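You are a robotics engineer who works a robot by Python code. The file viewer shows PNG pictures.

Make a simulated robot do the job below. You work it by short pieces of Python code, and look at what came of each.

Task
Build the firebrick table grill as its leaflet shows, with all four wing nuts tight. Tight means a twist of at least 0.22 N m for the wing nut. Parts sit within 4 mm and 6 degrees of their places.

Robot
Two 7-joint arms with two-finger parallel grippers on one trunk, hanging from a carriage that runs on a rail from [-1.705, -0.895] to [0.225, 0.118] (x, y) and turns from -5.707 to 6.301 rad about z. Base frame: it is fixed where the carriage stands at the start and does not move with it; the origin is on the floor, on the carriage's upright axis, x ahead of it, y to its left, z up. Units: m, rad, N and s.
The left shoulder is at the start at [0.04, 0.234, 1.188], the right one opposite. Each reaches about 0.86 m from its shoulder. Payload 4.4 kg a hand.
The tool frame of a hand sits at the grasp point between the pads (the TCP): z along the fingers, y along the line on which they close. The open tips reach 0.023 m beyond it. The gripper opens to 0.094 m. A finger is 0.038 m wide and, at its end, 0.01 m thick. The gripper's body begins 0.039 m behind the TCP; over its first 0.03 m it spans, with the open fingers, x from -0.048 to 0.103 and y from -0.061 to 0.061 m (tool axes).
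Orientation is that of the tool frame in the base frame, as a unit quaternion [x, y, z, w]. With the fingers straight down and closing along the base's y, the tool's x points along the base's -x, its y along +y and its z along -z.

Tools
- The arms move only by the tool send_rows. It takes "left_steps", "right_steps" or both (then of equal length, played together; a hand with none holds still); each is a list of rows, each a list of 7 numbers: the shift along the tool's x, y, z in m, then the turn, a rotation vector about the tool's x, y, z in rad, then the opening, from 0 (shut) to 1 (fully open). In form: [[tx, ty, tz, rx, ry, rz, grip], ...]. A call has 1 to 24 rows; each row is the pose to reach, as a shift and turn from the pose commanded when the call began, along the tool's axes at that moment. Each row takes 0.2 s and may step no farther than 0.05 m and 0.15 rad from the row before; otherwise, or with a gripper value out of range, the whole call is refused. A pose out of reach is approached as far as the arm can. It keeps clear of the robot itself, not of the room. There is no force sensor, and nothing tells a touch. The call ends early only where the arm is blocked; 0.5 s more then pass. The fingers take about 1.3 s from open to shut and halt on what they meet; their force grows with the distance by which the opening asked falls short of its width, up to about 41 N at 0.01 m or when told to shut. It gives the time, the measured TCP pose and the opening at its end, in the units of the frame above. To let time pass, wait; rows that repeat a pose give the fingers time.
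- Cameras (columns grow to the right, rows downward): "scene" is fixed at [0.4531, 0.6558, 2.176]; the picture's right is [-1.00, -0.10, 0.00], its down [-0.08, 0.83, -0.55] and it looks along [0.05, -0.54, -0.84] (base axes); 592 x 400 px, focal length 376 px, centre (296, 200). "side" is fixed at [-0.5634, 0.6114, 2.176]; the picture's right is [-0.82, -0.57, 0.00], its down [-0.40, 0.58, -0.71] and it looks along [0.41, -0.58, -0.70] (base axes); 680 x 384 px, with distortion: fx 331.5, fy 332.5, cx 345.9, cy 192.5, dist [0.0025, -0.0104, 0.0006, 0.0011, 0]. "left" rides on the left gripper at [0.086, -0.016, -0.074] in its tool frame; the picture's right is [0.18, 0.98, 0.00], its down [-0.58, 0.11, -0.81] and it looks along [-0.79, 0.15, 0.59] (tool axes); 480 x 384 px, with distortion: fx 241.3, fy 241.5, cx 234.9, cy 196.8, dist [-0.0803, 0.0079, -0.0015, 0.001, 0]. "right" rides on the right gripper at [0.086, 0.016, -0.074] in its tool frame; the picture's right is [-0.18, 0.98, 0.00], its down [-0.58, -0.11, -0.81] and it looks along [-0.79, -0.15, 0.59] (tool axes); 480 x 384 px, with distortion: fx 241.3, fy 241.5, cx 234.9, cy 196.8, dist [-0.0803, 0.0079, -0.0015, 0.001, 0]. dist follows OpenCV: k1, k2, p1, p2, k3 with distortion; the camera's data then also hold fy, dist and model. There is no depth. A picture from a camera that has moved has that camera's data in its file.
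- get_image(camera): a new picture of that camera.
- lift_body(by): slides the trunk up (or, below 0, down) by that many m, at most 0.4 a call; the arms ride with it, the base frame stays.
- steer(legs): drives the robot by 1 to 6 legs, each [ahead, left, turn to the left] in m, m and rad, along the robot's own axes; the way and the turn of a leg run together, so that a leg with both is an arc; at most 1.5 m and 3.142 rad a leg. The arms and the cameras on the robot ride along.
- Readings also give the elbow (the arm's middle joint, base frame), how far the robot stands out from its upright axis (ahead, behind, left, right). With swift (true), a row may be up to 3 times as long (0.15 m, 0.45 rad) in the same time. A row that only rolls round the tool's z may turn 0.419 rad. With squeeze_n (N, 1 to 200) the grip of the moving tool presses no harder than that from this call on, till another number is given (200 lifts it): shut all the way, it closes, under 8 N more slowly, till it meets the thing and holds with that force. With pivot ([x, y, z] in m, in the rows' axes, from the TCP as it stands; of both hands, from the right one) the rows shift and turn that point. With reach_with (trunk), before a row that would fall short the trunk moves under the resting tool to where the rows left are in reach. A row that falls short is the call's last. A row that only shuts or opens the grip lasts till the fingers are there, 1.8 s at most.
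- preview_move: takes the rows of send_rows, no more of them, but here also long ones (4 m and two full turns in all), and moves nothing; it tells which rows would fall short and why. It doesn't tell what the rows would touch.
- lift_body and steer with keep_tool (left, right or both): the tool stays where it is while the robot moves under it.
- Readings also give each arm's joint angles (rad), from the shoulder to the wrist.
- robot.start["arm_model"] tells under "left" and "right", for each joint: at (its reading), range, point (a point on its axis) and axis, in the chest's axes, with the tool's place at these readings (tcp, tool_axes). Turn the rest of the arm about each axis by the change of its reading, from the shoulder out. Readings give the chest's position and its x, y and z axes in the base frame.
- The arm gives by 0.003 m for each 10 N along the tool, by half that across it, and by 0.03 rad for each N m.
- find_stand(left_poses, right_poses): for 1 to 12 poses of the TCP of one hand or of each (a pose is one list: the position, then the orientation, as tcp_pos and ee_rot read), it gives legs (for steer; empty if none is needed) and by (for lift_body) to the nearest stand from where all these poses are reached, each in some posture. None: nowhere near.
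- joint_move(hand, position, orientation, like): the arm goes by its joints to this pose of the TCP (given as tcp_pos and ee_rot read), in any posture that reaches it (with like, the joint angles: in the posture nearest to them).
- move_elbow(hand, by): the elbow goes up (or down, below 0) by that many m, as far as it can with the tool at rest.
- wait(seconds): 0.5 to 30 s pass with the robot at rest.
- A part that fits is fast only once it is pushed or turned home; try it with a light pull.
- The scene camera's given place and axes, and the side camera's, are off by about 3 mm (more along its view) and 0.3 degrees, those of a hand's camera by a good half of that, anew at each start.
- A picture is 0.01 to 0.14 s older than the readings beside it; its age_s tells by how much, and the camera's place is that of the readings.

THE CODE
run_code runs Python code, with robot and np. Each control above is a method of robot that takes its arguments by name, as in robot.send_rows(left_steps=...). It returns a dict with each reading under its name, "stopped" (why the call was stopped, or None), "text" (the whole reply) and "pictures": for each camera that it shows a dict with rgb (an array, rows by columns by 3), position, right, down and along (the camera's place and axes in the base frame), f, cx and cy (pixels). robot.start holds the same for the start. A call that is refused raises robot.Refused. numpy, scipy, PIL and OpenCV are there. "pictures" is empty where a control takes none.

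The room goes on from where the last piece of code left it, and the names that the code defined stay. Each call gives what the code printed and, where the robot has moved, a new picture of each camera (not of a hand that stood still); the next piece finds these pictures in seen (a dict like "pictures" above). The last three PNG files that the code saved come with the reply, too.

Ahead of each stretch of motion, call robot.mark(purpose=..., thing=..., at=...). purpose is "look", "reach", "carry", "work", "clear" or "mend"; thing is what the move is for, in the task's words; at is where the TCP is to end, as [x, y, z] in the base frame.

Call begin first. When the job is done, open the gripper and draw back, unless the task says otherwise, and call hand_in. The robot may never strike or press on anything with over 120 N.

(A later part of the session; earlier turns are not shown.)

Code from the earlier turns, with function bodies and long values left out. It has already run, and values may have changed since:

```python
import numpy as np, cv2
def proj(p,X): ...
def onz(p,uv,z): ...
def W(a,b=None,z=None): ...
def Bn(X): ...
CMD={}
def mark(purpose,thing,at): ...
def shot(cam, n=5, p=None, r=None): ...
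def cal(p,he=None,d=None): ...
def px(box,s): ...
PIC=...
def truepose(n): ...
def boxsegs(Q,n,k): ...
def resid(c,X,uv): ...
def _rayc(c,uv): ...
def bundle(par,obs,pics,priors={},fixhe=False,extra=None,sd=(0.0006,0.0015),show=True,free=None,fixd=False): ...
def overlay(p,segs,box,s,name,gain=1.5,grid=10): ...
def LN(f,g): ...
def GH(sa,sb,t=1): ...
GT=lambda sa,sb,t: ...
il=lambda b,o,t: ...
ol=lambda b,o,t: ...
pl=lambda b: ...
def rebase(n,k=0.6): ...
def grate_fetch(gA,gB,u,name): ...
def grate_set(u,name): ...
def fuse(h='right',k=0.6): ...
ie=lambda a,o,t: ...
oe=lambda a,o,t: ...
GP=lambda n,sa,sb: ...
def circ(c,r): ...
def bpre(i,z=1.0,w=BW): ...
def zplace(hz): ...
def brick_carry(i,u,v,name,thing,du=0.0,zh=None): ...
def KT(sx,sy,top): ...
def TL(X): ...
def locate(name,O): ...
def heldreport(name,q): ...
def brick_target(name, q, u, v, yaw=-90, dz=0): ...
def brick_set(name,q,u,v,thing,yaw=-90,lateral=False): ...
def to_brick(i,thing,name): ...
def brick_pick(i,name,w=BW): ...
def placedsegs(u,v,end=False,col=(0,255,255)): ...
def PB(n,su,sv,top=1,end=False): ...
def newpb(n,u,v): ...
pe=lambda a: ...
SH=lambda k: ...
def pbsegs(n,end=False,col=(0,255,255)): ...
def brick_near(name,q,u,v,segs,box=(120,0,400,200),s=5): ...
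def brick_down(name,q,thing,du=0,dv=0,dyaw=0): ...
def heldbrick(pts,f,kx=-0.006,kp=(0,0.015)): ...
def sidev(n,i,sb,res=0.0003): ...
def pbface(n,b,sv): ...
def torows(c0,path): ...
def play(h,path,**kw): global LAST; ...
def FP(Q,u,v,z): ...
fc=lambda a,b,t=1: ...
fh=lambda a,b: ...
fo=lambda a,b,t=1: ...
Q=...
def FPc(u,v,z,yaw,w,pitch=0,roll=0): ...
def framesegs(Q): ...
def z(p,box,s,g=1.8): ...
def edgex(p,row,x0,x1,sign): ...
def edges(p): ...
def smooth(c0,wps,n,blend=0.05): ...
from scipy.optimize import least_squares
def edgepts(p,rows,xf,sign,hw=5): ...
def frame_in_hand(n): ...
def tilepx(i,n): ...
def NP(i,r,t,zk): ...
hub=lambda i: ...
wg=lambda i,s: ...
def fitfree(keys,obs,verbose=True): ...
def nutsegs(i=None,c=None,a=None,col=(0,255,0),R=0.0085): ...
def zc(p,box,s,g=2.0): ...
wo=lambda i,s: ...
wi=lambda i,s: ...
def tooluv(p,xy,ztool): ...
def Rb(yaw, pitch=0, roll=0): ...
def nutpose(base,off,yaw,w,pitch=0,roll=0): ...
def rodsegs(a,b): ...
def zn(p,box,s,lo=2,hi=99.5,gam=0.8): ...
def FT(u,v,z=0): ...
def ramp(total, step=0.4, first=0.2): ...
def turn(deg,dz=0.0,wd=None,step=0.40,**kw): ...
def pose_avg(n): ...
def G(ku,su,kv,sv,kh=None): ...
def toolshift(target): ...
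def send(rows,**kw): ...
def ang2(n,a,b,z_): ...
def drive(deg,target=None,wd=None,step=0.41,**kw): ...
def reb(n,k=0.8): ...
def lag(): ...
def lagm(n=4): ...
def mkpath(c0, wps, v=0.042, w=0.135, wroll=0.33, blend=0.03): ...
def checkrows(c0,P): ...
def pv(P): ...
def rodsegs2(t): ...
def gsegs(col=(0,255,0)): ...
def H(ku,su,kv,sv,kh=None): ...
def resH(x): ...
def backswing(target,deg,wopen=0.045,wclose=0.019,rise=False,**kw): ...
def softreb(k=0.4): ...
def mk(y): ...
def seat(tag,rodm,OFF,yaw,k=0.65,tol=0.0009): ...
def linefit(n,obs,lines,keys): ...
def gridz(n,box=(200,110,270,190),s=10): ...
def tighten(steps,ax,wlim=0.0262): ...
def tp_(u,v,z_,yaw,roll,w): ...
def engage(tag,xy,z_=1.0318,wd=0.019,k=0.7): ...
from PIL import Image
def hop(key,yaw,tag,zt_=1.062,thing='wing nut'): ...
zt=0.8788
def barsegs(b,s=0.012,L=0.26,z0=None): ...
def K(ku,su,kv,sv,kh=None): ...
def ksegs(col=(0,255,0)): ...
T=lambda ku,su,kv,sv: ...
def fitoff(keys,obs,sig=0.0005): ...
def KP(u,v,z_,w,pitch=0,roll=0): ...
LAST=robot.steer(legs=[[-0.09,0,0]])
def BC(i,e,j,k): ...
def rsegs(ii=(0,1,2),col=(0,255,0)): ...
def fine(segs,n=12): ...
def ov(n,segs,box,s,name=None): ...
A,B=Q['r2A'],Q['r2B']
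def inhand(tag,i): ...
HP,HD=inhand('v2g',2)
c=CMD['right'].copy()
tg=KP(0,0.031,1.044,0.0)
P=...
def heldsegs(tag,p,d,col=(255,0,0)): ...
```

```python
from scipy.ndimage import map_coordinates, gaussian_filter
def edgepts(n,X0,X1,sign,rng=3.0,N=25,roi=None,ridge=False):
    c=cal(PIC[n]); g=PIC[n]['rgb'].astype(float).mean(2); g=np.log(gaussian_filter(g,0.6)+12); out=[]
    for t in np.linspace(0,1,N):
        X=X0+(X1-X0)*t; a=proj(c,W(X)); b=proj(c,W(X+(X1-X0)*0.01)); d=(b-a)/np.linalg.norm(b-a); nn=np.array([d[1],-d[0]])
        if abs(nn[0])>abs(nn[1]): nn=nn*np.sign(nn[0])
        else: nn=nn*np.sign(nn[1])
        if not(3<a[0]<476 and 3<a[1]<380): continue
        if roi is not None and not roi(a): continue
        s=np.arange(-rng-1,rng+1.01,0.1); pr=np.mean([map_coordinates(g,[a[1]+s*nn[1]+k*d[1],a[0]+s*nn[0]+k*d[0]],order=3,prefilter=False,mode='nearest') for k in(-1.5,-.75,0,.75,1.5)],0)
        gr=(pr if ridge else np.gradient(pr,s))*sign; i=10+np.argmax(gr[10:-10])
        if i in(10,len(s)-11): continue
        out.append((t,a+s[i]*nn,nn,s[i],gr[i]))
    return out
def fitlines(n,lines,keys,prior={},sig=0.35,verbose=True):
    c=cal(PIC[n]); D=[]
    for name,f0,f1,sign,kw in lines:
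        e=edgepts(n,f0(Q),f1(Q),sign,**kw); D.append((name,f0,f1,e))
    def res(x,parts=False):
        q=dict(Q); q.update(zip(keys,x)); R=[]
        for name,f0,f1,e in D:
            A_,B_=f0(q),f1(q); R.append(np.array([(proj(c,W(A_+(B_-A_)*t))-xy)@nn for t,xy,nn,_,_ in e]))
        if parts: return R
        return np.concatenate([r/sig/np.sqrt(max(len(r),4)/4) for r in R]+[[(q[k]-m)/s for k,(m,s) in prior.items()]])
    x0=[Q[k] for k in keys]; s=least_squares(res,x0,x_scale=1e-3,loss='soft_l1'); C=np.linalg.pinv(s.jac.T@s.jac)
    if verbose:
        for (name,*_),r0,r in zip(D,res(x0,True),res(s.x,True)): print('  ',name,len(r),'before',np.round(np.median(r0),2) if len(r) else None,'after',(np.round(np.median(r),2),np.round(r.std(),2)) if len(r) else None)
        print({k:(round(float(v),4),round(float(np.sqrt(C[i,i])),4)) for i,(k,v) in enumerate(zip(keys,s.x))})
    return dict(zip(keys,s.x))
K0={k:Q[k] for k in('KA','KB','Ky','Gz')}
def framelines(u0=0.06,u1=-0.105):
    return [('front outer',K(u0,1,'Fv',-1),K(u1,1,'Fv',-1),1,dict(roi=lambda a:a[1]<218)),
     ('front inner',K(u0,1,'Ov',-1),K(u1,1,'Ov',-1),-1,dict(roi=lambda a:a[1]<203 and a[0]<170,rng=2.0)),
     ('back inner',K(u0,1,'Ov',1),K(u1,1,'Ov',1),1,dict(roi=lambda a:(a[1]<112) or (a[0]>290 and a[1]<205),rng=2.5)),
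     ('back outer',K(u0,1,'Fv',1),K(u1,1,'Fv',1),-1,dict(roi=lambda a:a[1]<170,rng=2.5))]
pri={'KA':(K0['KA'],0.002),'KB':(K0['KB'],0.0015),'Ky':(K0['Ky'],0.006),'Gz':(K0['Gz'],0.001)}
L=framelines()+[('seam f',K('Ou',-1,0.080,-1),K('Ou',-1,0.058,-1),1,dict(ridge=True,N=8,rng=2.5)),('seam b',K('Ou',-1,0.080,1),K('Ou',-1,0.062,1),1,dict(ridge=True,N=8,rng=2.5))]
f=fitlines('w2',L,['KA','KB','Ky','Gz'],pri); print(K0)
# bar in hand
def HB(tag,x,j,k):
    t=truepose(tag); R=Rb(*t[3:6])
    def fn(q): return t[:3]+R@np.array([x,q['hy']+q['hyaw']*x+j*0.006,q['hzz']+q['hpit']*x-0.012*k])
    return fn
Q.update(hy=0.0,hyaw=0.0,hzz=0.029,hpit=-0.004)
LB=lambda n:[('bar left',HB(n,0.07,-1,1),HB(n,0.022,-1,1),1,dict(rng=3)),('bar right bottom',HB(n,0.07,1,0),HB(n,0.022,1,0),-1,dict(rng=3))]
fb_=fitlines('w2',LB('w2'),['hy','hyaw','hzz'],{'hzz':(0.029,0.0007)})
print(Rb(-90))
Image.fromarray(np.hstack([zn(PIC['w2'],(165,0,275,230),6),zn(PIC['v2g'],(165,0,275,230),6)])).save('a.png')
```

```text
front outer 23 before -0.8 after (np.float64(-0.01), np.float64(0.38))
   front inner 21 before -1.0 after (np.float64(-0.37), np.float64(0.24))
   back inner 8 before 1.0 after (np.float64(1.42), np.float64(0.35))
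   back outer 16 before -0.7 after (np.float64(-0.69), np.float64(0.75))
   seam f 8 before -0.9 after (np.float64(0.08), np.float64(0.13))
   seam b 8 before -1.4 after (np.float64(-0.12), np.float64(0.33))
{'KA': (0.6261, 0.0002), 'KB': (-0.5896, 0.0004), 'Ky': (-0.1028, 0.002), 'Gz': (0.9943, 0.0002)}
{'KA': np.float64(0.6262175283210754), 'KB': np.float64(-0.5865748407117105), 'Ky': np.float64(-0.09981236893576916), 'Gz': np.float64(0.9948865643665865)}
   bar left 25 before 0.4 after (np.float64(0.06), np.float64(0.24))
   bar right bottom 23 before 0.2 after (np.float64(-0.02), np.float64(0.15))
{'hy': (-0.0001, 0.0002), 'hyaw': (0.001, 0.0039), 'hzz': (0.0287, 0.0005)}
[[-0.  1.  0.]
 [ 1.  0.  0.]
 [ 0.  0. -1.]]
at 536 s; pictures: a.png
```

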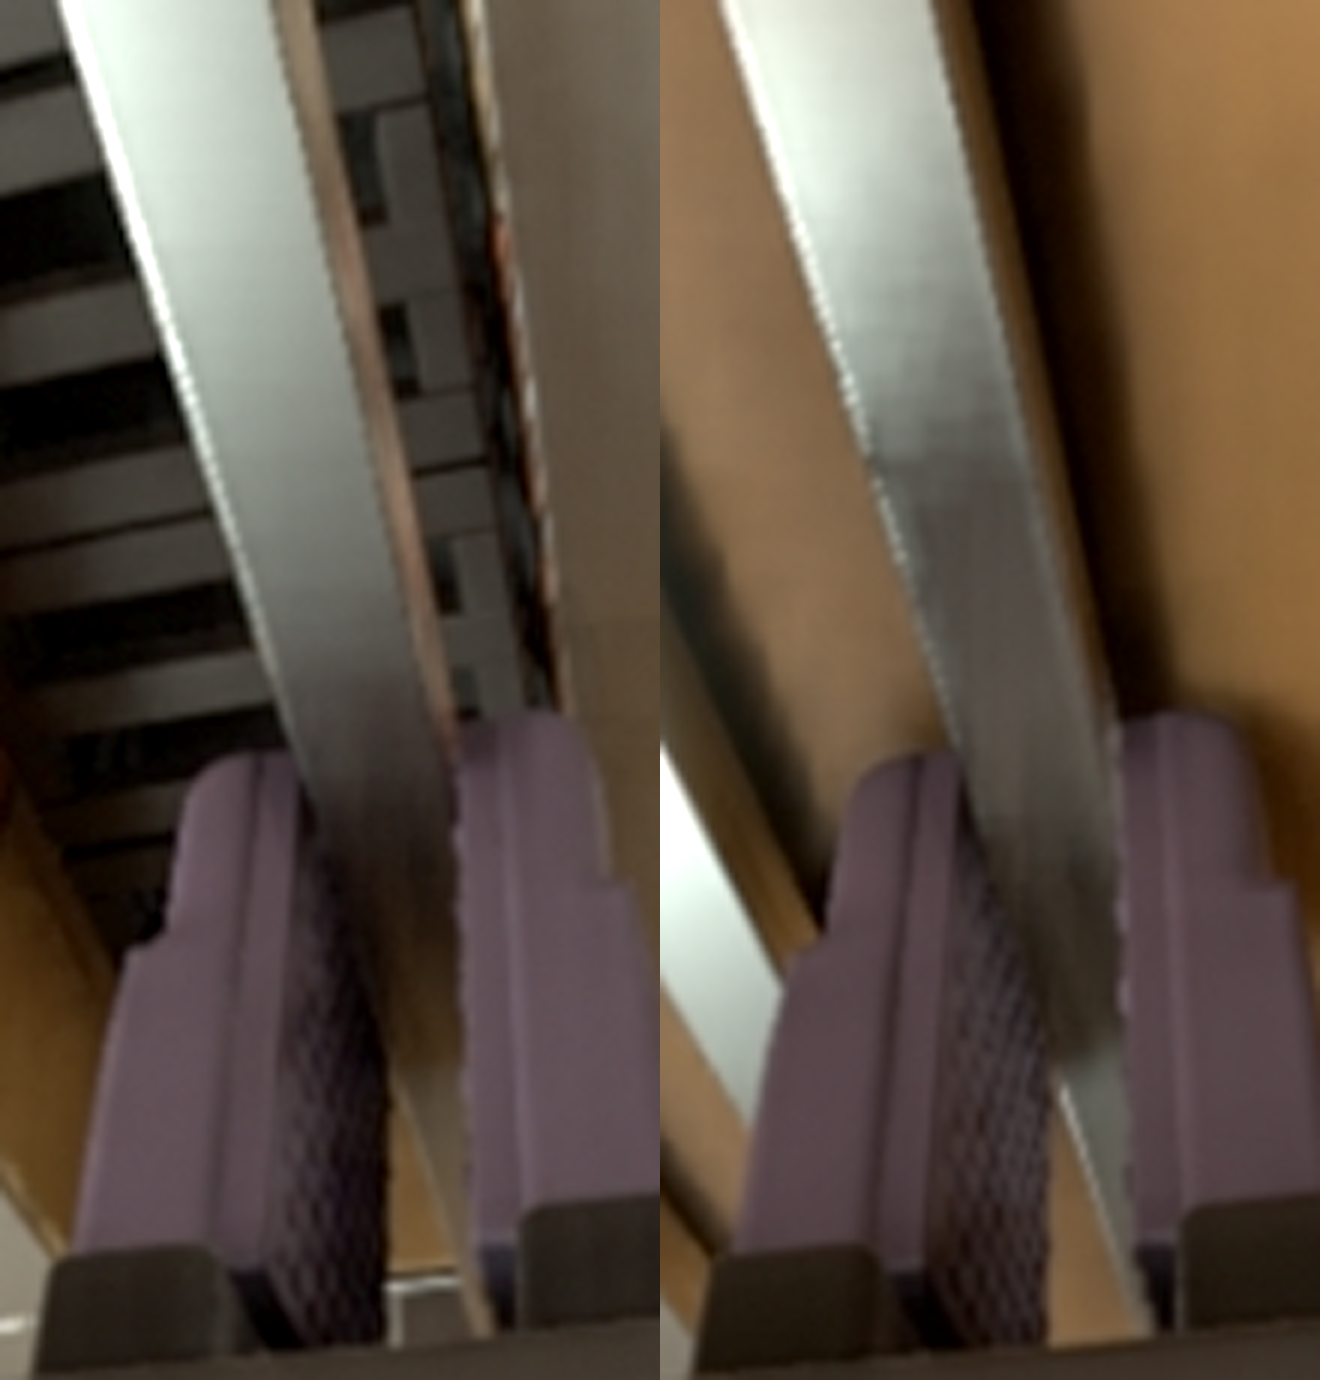

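```python
Q.update(KA=0.6262,KB=-0.587,Ky=-0.101,Gz=0.9946)
print(rebase('w2',0.0)); reb('w2',0.7); c=CMD['right'].copy()
tg=KP(0.0004,0.031,1.0235,0.0); tg[3]-=0.12
P=np.array([[tg[0],tg[1],1.041,tg[3],0,0,0],[tg[0],tg[1],1.037,tg[3],0,0,0],[tg[0],tg[1],1.032,tg[3],0,0,0],[tg[0],tg[1],1.027,tg[3],0,0,0],tg])
play('right',P); PIC['w2d']=shot('right'); PIC['w2ds']=shot('scene'); print(truepose('w2d'),np.round(tg,4),LAST['right_width'])
fb_=fitlines('w2d',LB('w2d'),['hy','hyaw','hzz'],{'hzz':(0.029,0.0007)})
f=fitlines('w2d',framelines(0.05,-0.06),['KA','KB','Ky','Gz'],pri)
_=ov('w2d',ksegs()+heldsegs('w2d',HP,[1,0,-0.004]),(60,0,420,250),5,'a.png')
Image.fromarray(np.hstack([zn(PIC['w2s'],(195,160,265,220),12),zn(PIC['w2ds'],(195,160,265,220),12)])).save('b.png')
```

```text
[ 0.34 -1.94  0.88  0.18  0.26  0.11]
[  0.6569  -0.5886   1.0301 -96.0347   1.0203   0.2116] [  0.6571  -0.5897   1.0235 -95.9069   0.       0.       0.    ] 0.0116
   bar left 25 before -0.2 after (np.float64(-0.09), np.float64(0.24))
   bar right bottom 23 before 0.1 after (np.float64(0.09), np.float64(0.18))
{'hy': (-0.0004, 0.0002), 'hyaw': (0.0074, 0.004), 'hzz': (0.0296, 0.0006)}
   front outer 12 before -0.35 after (np.float64(-0.26), np.float64(2.03))
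   front inner 24 before -0.9 after (np.float64(-0.3), np.float64(0.39))
   back inner 8 before -0.85 after (np.float64(0.35), np.float64(0.18))
   back outer 15 before -1.9 after (np.float64(-0.39), np.float64(1.35))
{'KA': (0.627, 0.0002), 'KB': (-0.5866, 0.0015), 'Ky': (-0.0952, 0.0028), 'Gz': (0.9949, 0.0002)}
at 538 s; pictures: scene, right, side, a.png, b.png
```

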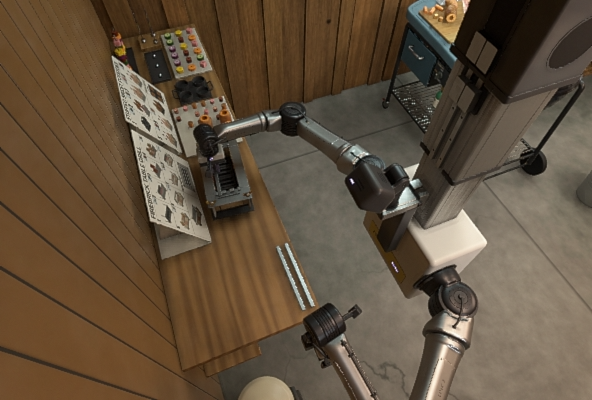

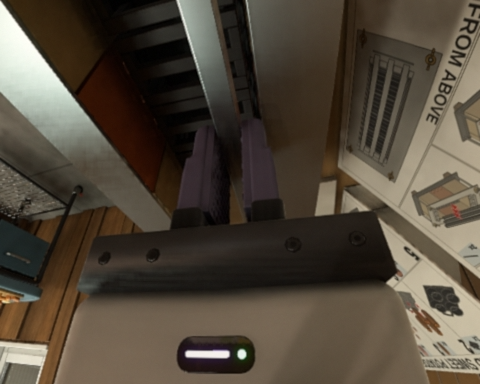

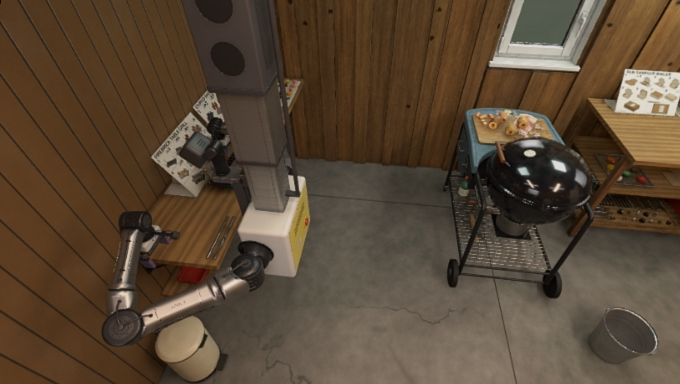

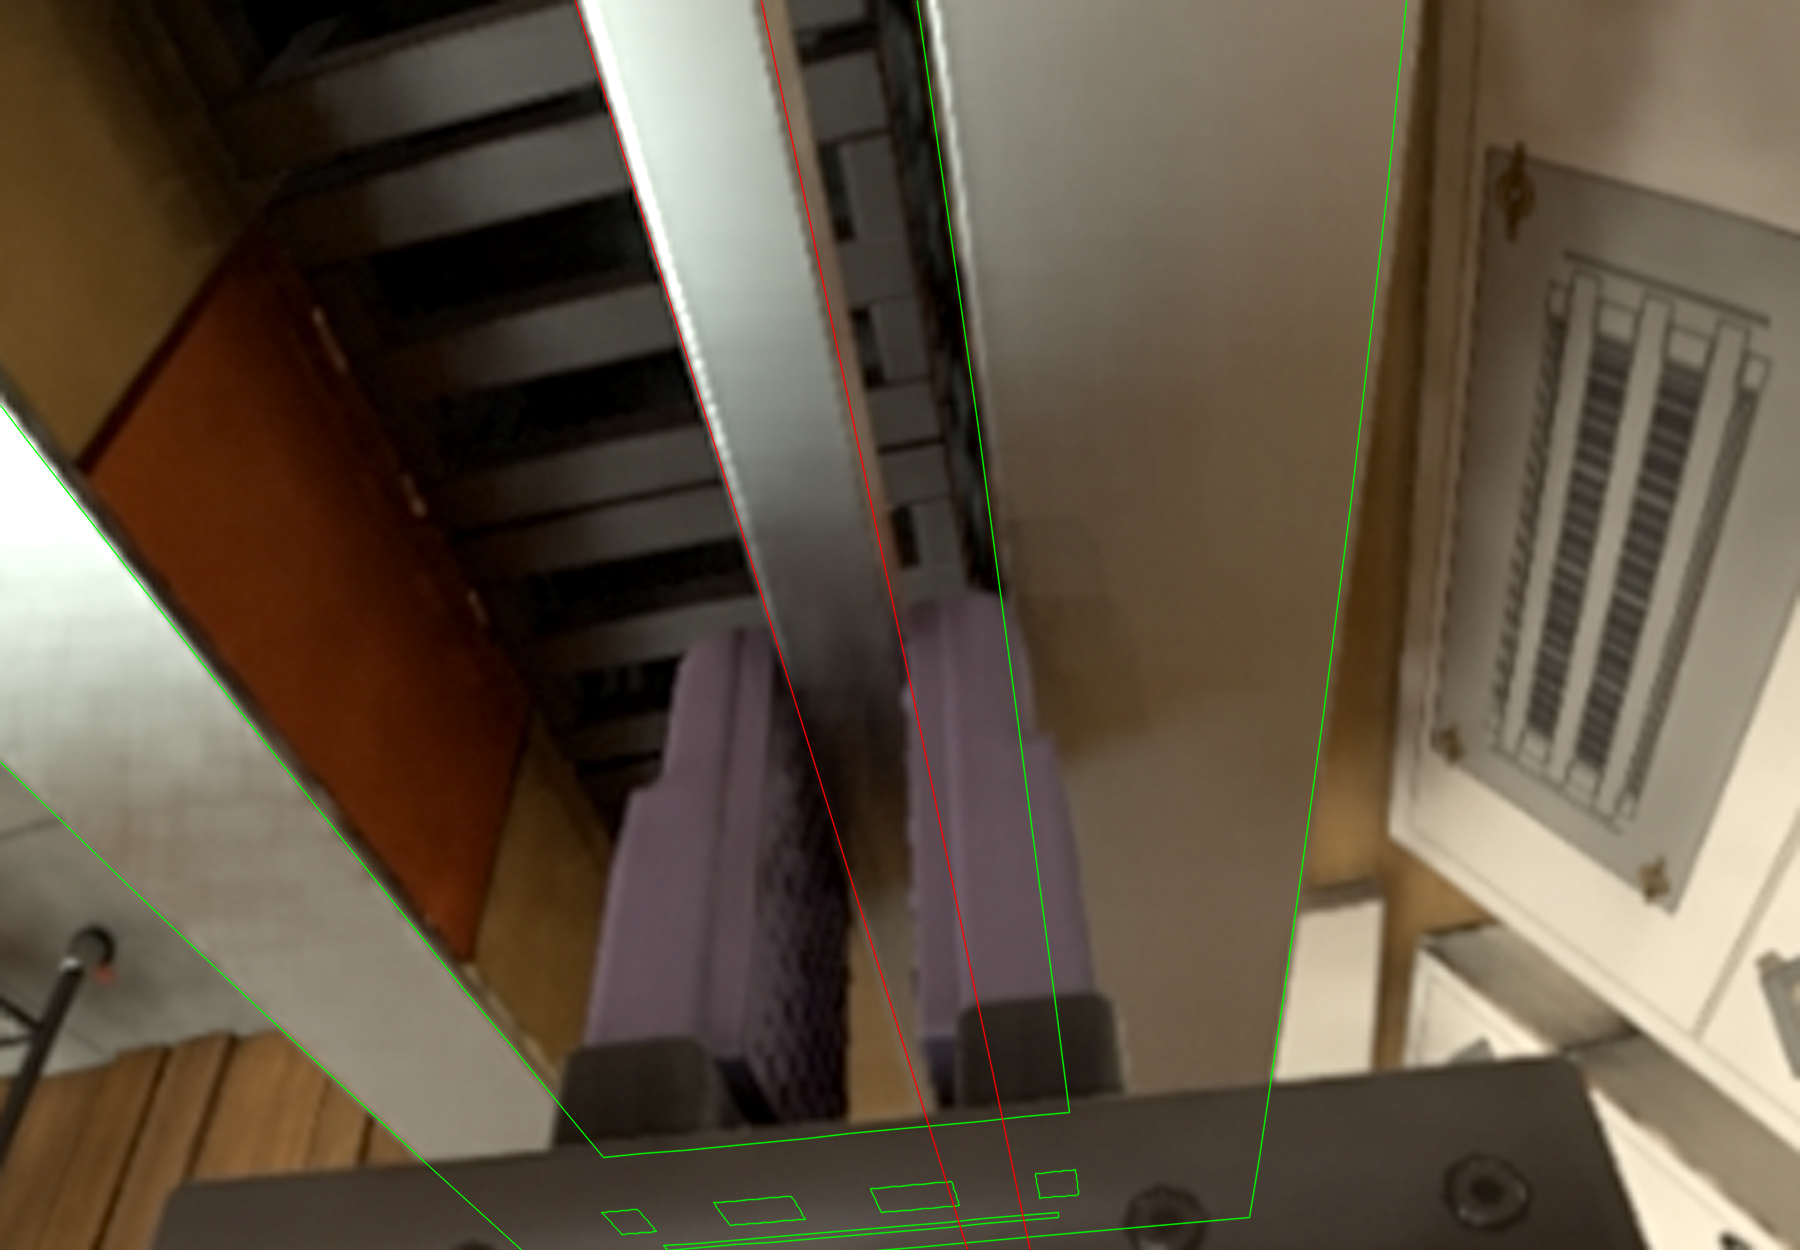

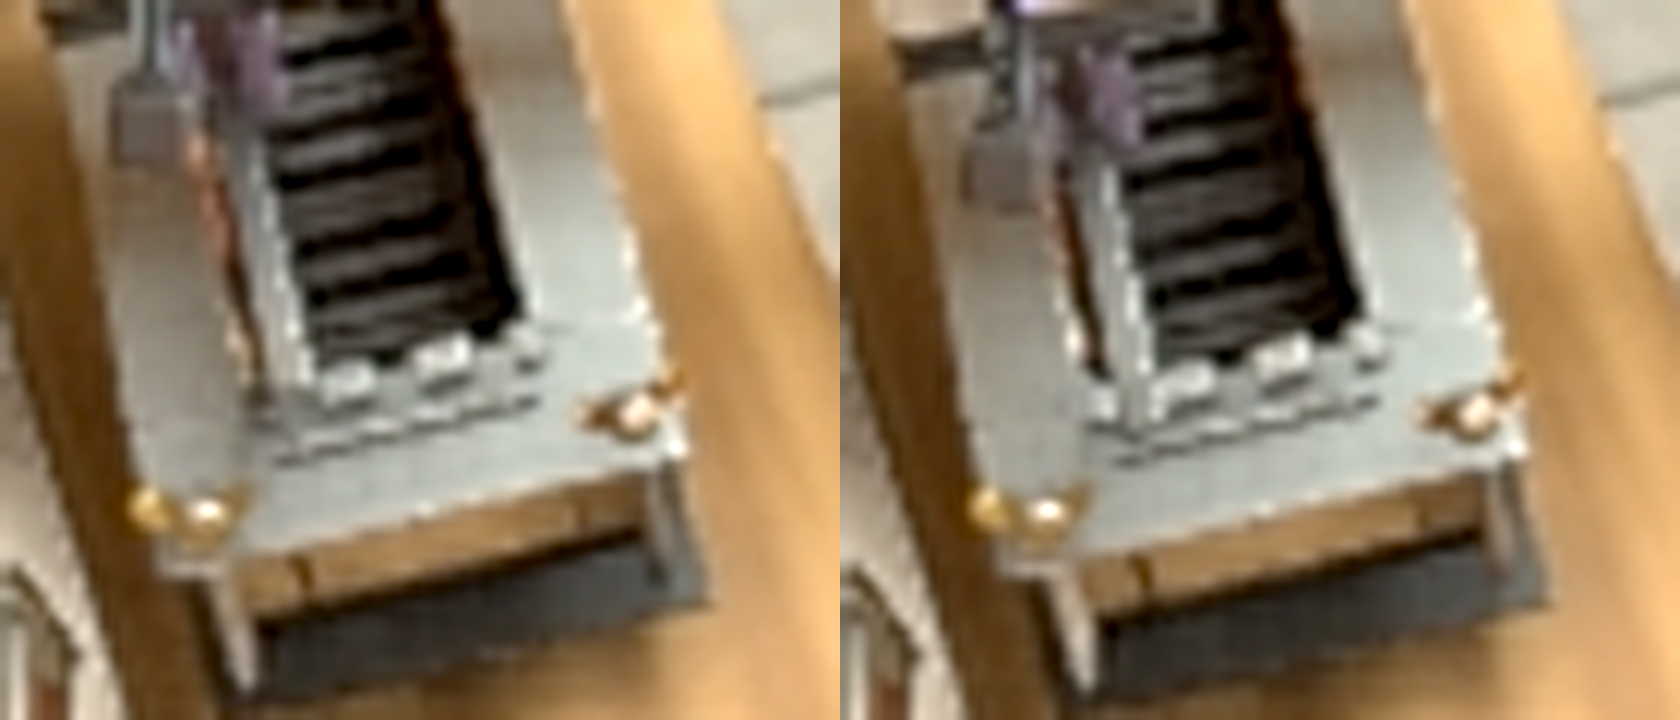

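```python
Q.update(hy=-0.0001,hyaw=0.001,hzz=0.0287,hpit=-0.004)
for n in('w2','w2d'):
    print(n); fitlines(n,LB(n),['hy','hpit'])
def tb(): 
    S=[]
    for b in(1,-1):
        for k0,k1 in (('tv0','tv1'),('tv2','tv3')):
            S.append(([K('tu0',-1,k0,b,'th')(Q),K('tu0',-1,k0,b)(Q),K('tu0',-1,k1,b)(Q),K('tu0',-1,k1,b,'th')(Q)],(0,255,255)))
    return S
a=ov('w2',ksegs()+tb()+heldsegs('w2',HP,[1,0,-0.004]),(215,200,265,230),24); b=zn(PIC['w2'],(215,200,265,230),24)
Image.fromarray(np.vstack([a,b])).save('a.png')
a=ov('w2',ksegs(),(130,185,190,235),14); b=ov('w2',ksegs(),(275,170,335,220),14)
a2=ov('w2d',ksegs(),(130,185,190,235),14); b2=ov('w2d',ksegs(),(275,170,335,220),14)
Image.fromarray(np.vstack([np.hstack([a,b]),np.hstack([a2,b2])])).save('b.png')
```

```text
w2
   bar left 25 before 0.1 after (np.float64(0.0), np.float64(0.24))
   bar right bottom 23 before 0.0 after (np.float64(0.01), np.float64(0.15))
{'hy': (-0.0001, 0.0001), 'hpit': (-0.0072, 0.0116)}
w2d
   bar left 25 before -0.5 after (np.float64(-0.07), np.float64(0.23))
   bar right bottom 23 before -0.1 after (np.float64(-0.02), np.float64(0.18))
{'hy': (-0.0002, 0.0001), 'hpit': (0.0264, 0.012)}
at 538 s; pictures: a.png, b.png
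```

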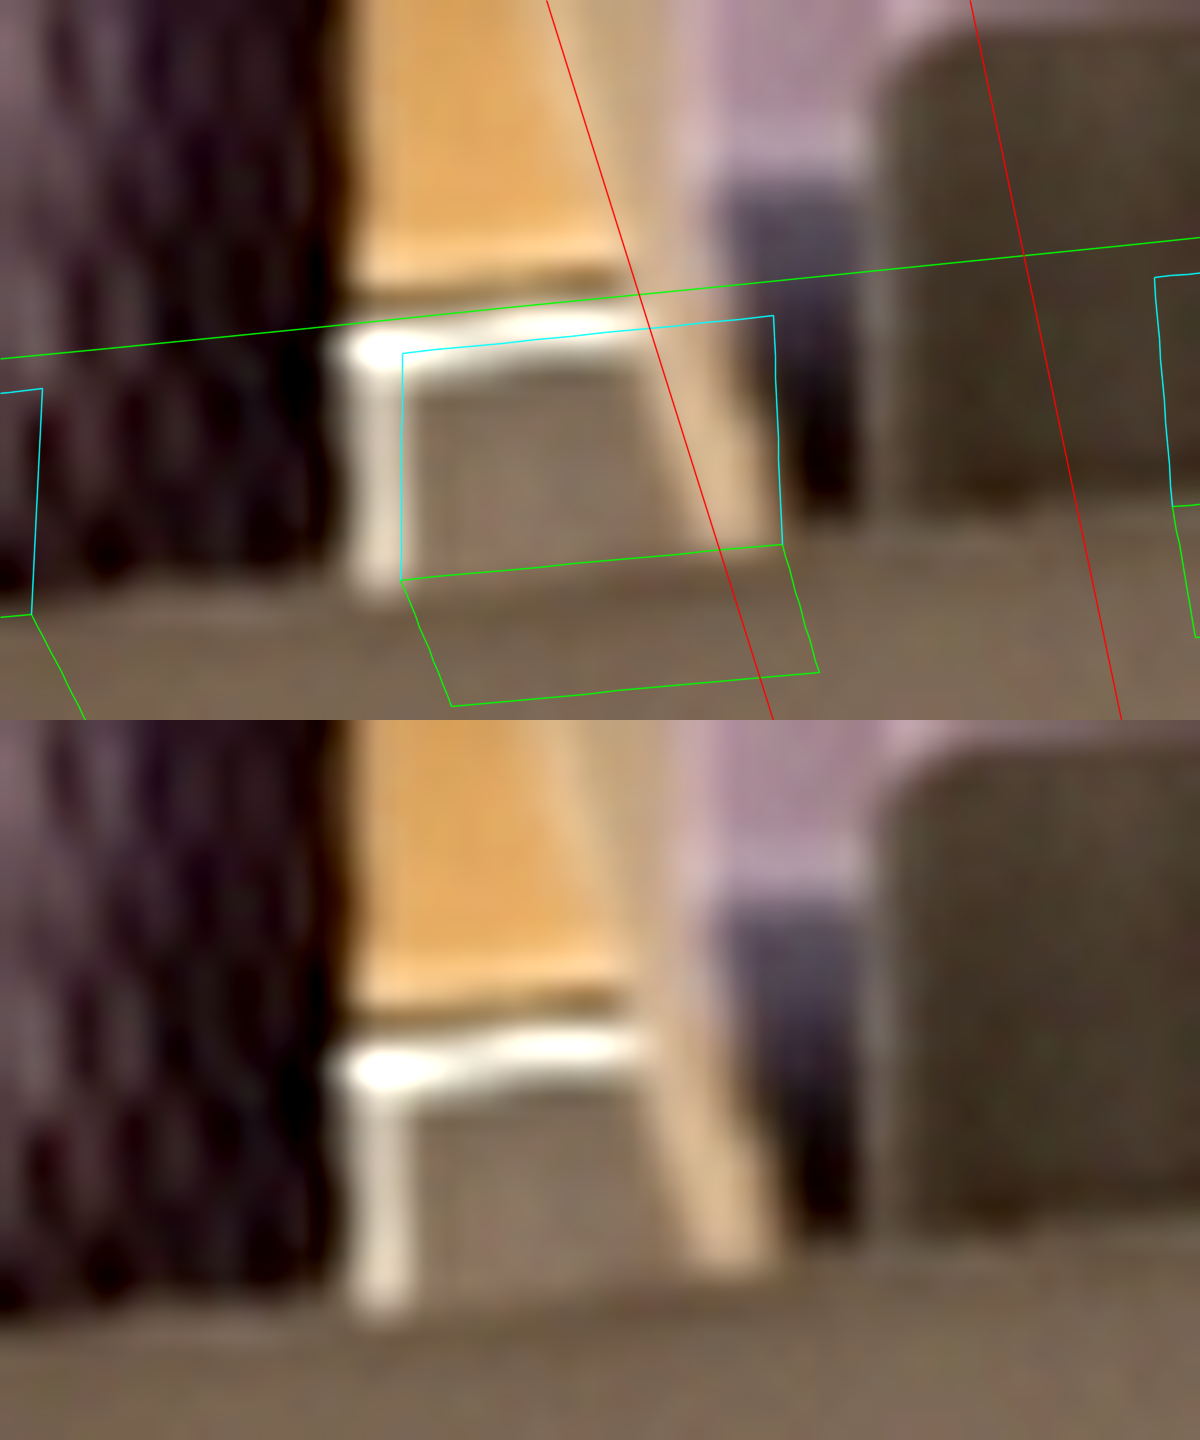

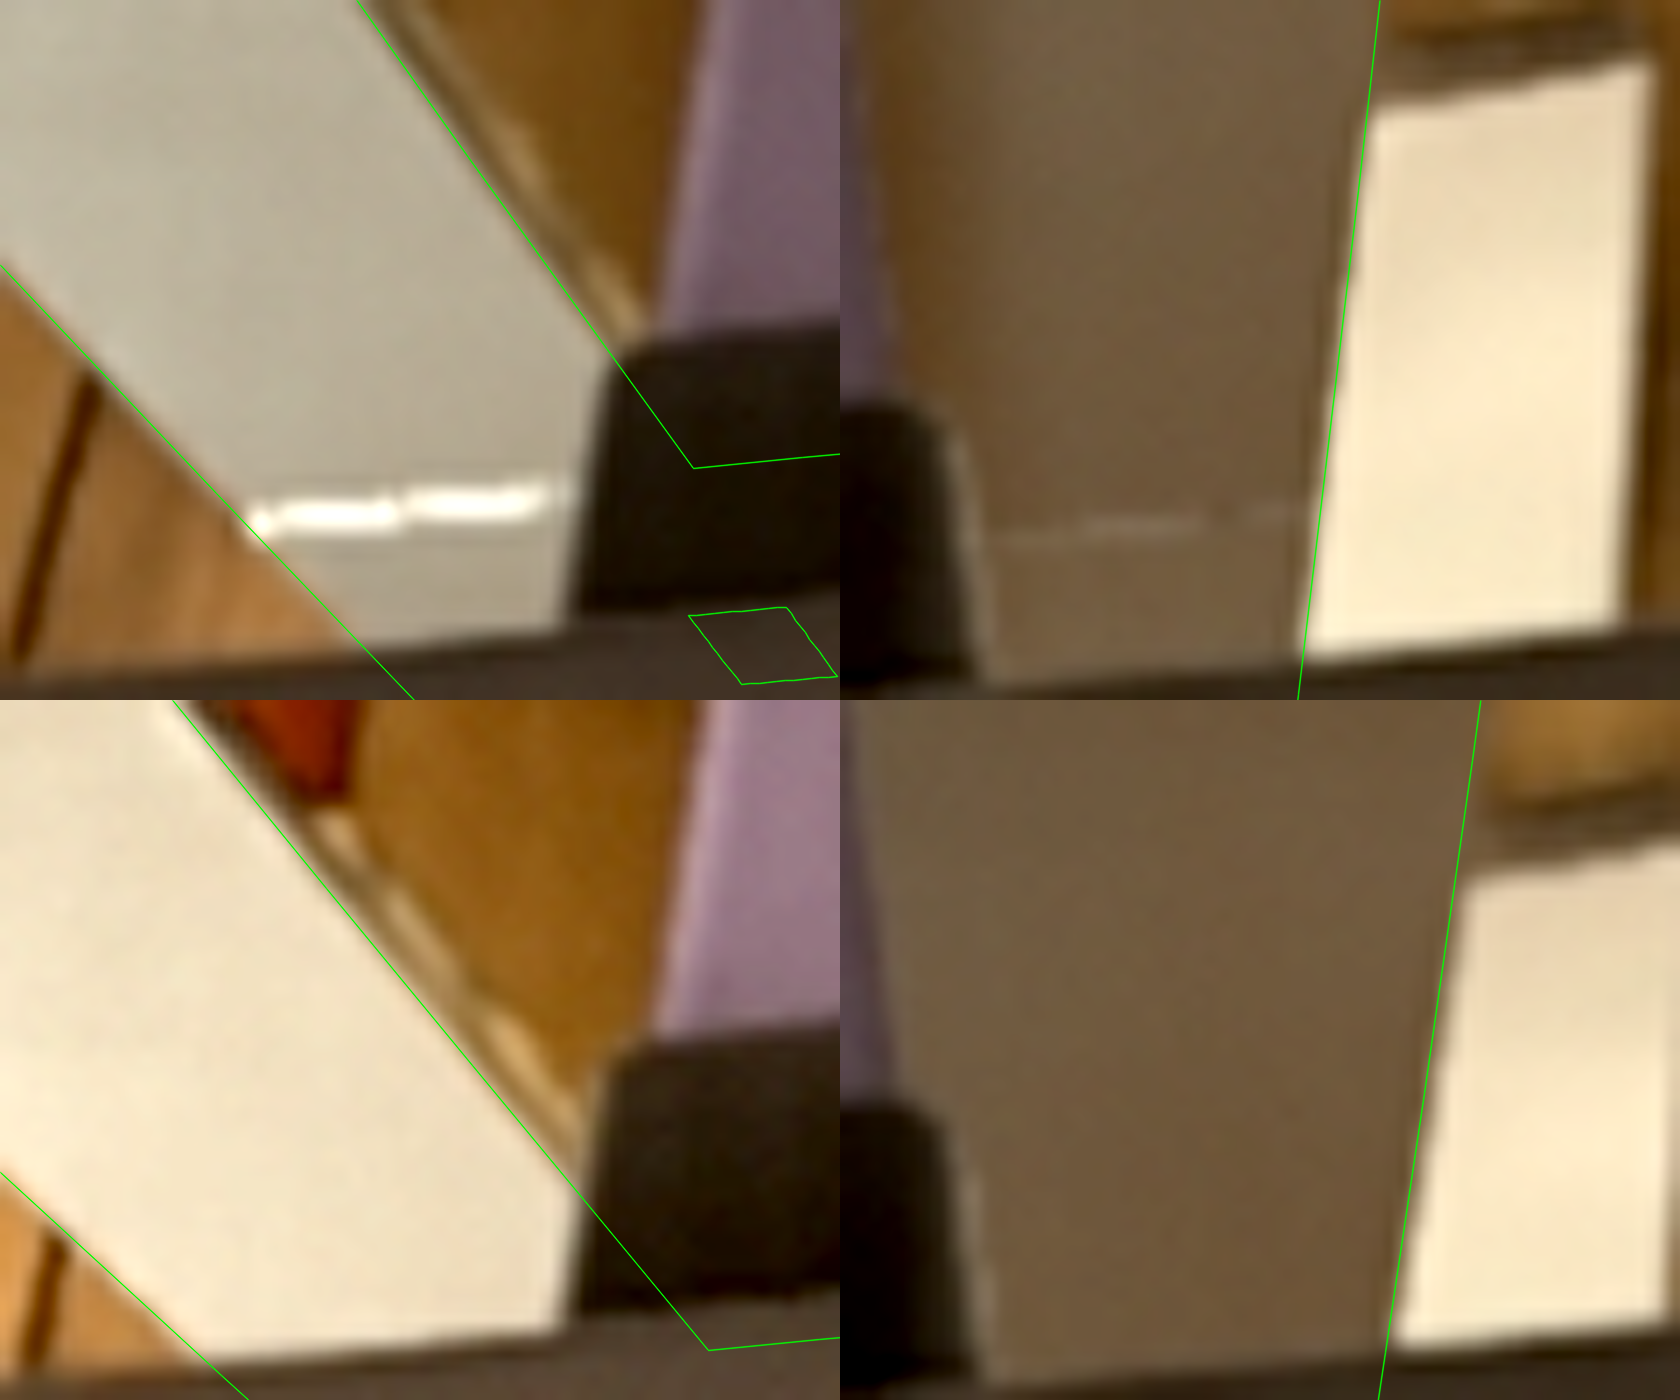

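```python
mark('mend','steel bar',KP(-0.001,0.0318,1.0235,0)[:3])
def KY(u,v,z_,w,dy=0,pitch=0): 
    t=KP(u,v,z_,w,pitch); t[3]+=dy; return t
P=np.array([KY(0.0,0.0311,1.031,0,-0.1),KY(-0.0003,0.0315,1.035,0,0.2),KY(-0.001,0.0318,1.035,0,0.52),KY(-0.001,0.0318,1.033,0,0.52,-0.5),KY(-0.001,0.0318,1.029,0,0.52,-1.2),KY(-0.001,0.0318,1.0255,0,0.52,-1.7),KY(-0.001,0.0318,1.0232,0,0.52,-1.7)])
play('right',P); PIC['w2e']=shot('right'); PIC['w2es']=shot('scene'); print(truepose('w2e'),np.round(P[-1],4),LAST['right_width'])
fitlines('w2e',LB('w2e'),['hy','hpit'])
_=ov('w2e',ksegs()+heldsegs('w2e',HP,[1,0.006,0.026]),(60,0,420,250),5,'a.png')
Image.fromarray(np.hstack([zn(PIC['w2ds'],(195,160,265,220),12),zn(PIC['w2es'],(195,160,265,220),12)])).save('b.png')
```

```text
[  0.6575  -0.589    1.0249 -95.4725  -1.5662  -0.0317] [  0.6577  -0.5912   1.0232 -95.2669  -1.7      0.       0.    ] 0.0116
   bar left 25 before -0.7 after (np.float64(-0.03), np.float64(0.23))
   bar right bottom 23 before -0.2 after (np.float64(-0.04), np.float64(0.66))
{'hy': (-0.0002, 0.0001), 'hpit': (0.0375, 0.0124)}
at 539 s; pictures: scene, right, side, a.png, b.png
```

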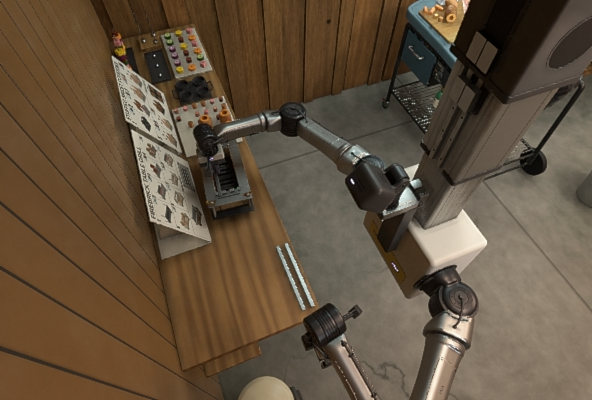

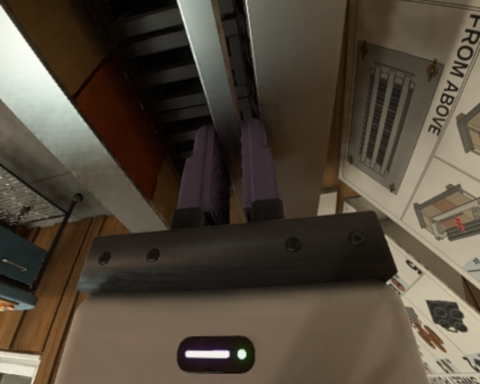

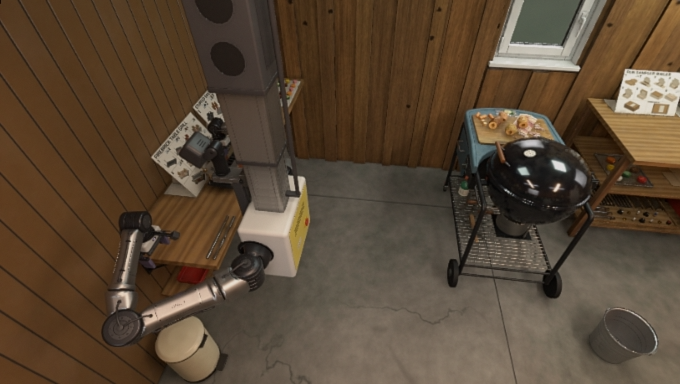

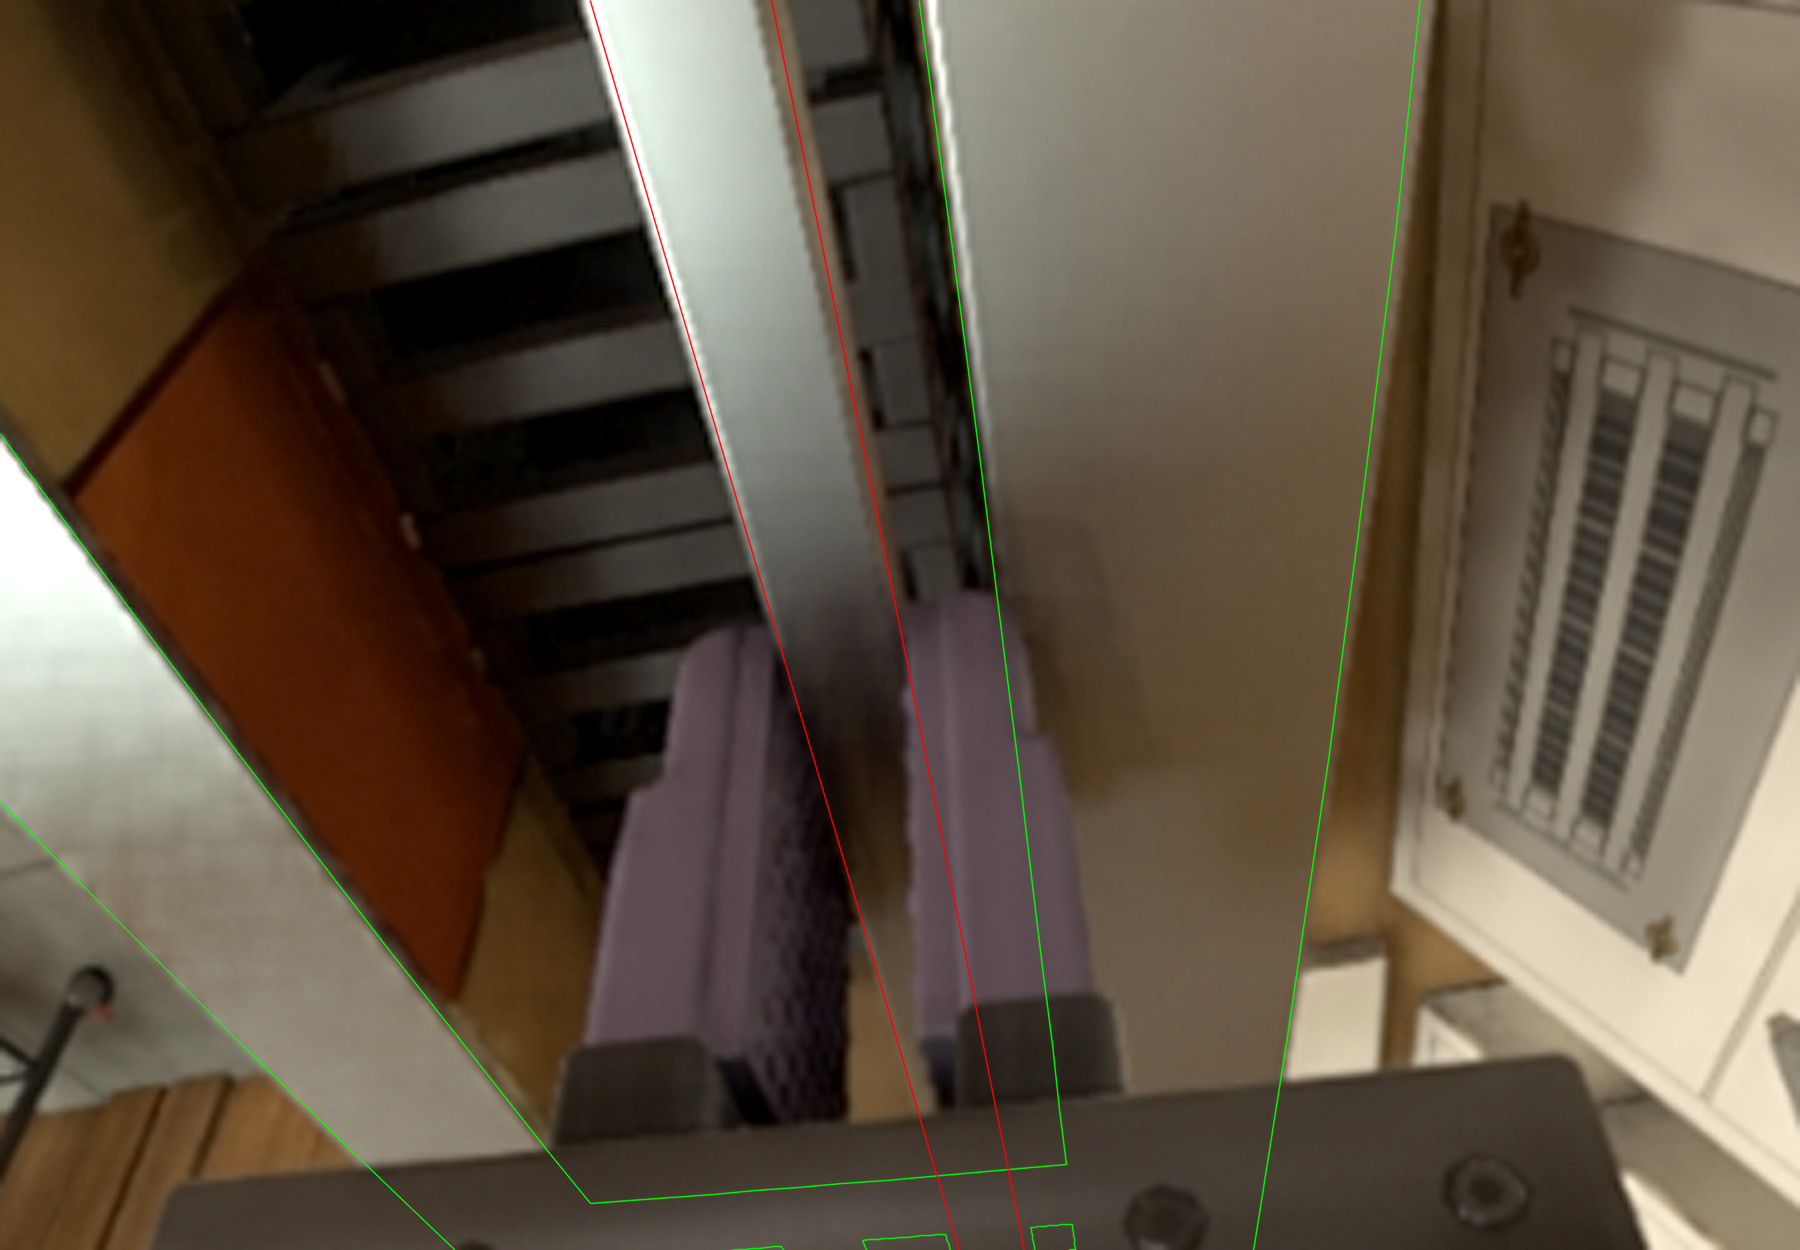

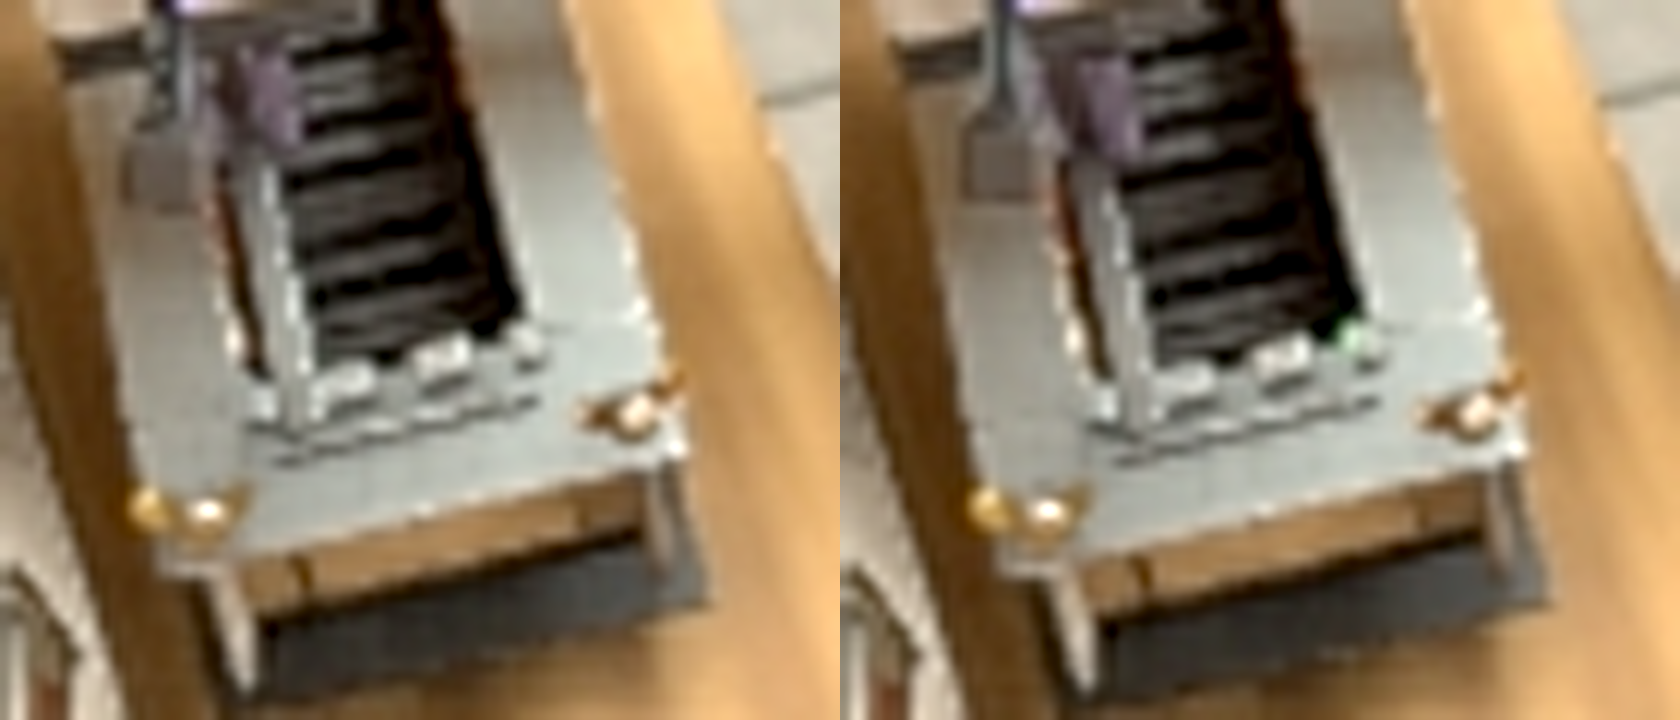

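```python
def KL(X,q=None):
    q=q or Q; d=np.array(X[:2])-[q['KA'],q['KB']]; y=q['Ky']; return np.array([d@[-np.sin(y),np.cos(y)],d@[np.cos(y),np.sin(y)],X[2]-q['Gz']])
def onv(n,xy,v):
    c=cal(PIC[n]); a=KL(Bn(onz(c,np.array(xy,float),0.99))); b=KL(Bn(onz(c,np.array(xy,float),0.90))); t=(v-a[1])/(b[1]-a[1]); return a+(b-a)*t
f=px((60,0),5)
for n,pts in (('w2',[(125,372),(200,277),(476,882),(520,715)]),('w2d',[(83,468),(180,335),(470,955),(520,770)]),('w2e',[(72,492),(170,372),(460,995),(515,785)])):
    print(n,[np.round(onv(n,f(*p),-0.0455)[[0,2]],4).tolist() for p in pts], 'tcp',np.round(KL(truepose(n)),4))
ims=[shot('scene') for _ in range(6)]; g=np.mean([p['rgb'].astype(float).mean(2) for p in ims],0); c=cal(ims[0])
import matplotlib; matplotlib.use('Agg'); import matplotlib.pyplot as plt
us=np.arange(0.10,0.175,0.0005); fig,axs=plt.subplots(figsize=(11,6))
for v in (0.031,0.0,-0.031,0.0155):
    pr=np.mean([map_coordinates(g,np.array([proj(c,W(K(u,1,v+dv+0.002,1,0.006)(Q)))[::-1] for u in us]).T,order=3) for dv in(-0.003,0,0.003)],0); axs.plot(us*1000,pr,label=str(v))
axs.legend(); axs.grid(); axs.set_xticks(np.arange(100,176,4)); fig.savefig('a.png'); plt.close(fig)
print(KL(Bn(c['position'])))
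```

```text
w2 [[0.0426, -0.0039], [0.0425, -0.0278], [-0.0483, -0.0056], [-0.0487, -0.0474]] tcp [-0.0014  0.0315  0.0503]
w2d [[0.0434, -0.0033], [0.0431, -0.0322], [-0.0468, -0.0055], [-0.049, -0.0494]] tcp [0.0015 0.0307 0.0355]
w2e [[0.0434, -0.0027], [0.0432, -0.0292], [-0.0475, -0.0057], [-0.047, -0.0535]] tcp [0.0012 0.0313 0.0303]
Traceback (most recent call last):
  File "code198", line 9, in <module>
    import matplotlib; matplotlib.use('Agg'); import matplotlib.pyplot as plt
    ^^^^^^^^^^^^^^^^^
ModuleNotFoundError: No module named 'matplotlib'
at 539 s; pictures: none, as the robot has not moved
```

```python
ims=[shot('scene') for _ in range(6)]; g=np.mean([p['rgb'].astype(float).mean(2) for p in ims],0); c=cal(ims[0])
us=np.arange(0.100,0.160,0.002)
print('u   ',' '.join('%4d'%round(u*1000) for u in us))
for v in (0.031,0.0,-0.031,0.0155):
    pr=np.mean([map_coordinates(g,np.array([proj(c,W(K(u,1,v+dv+0.002,1,0.006)(Q)))[::-1] for u in us]).T,order=3) for dv in(-0.003,0,0.003)],0); print('%4d'%(v*1000),' '.join('%4d'%p for p in pr))
print(KL(Bn(c['position'])))
```

```text
u     100  102  104  106  108  110  112  114  116  118  120  122  124  126  128  130  132  134  136  138  140  142  144  146  148  150  152  154  156  158
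  31   72   71   67   63   62   61   61   61   64   68   68   62   53   49   52   55   51   46   49   59   70   75   75   75   75   76   76   76   77   78
   0   22   10    7   14   29   48   64   71   71   68   67   66   67   71   74   70   59   50   51   61   71   76   78   79   79   79   79   80   81   83
 -31    1    4   11   22   38   58   73   77   75   74   73   74   74   76   76   71   61   53   54   65   77   85   88   89   89   89   88   88   88   89
  15   29   42   60   74   83   90   92   83   63   43   35   39   50   63   70   66   54   47   50   60   69   74   75   76   77   77   77   77   78   81
[ 0.9617 -0.0183  1.1827]
at 539 s; pictures: none, as the robot has not moved
```

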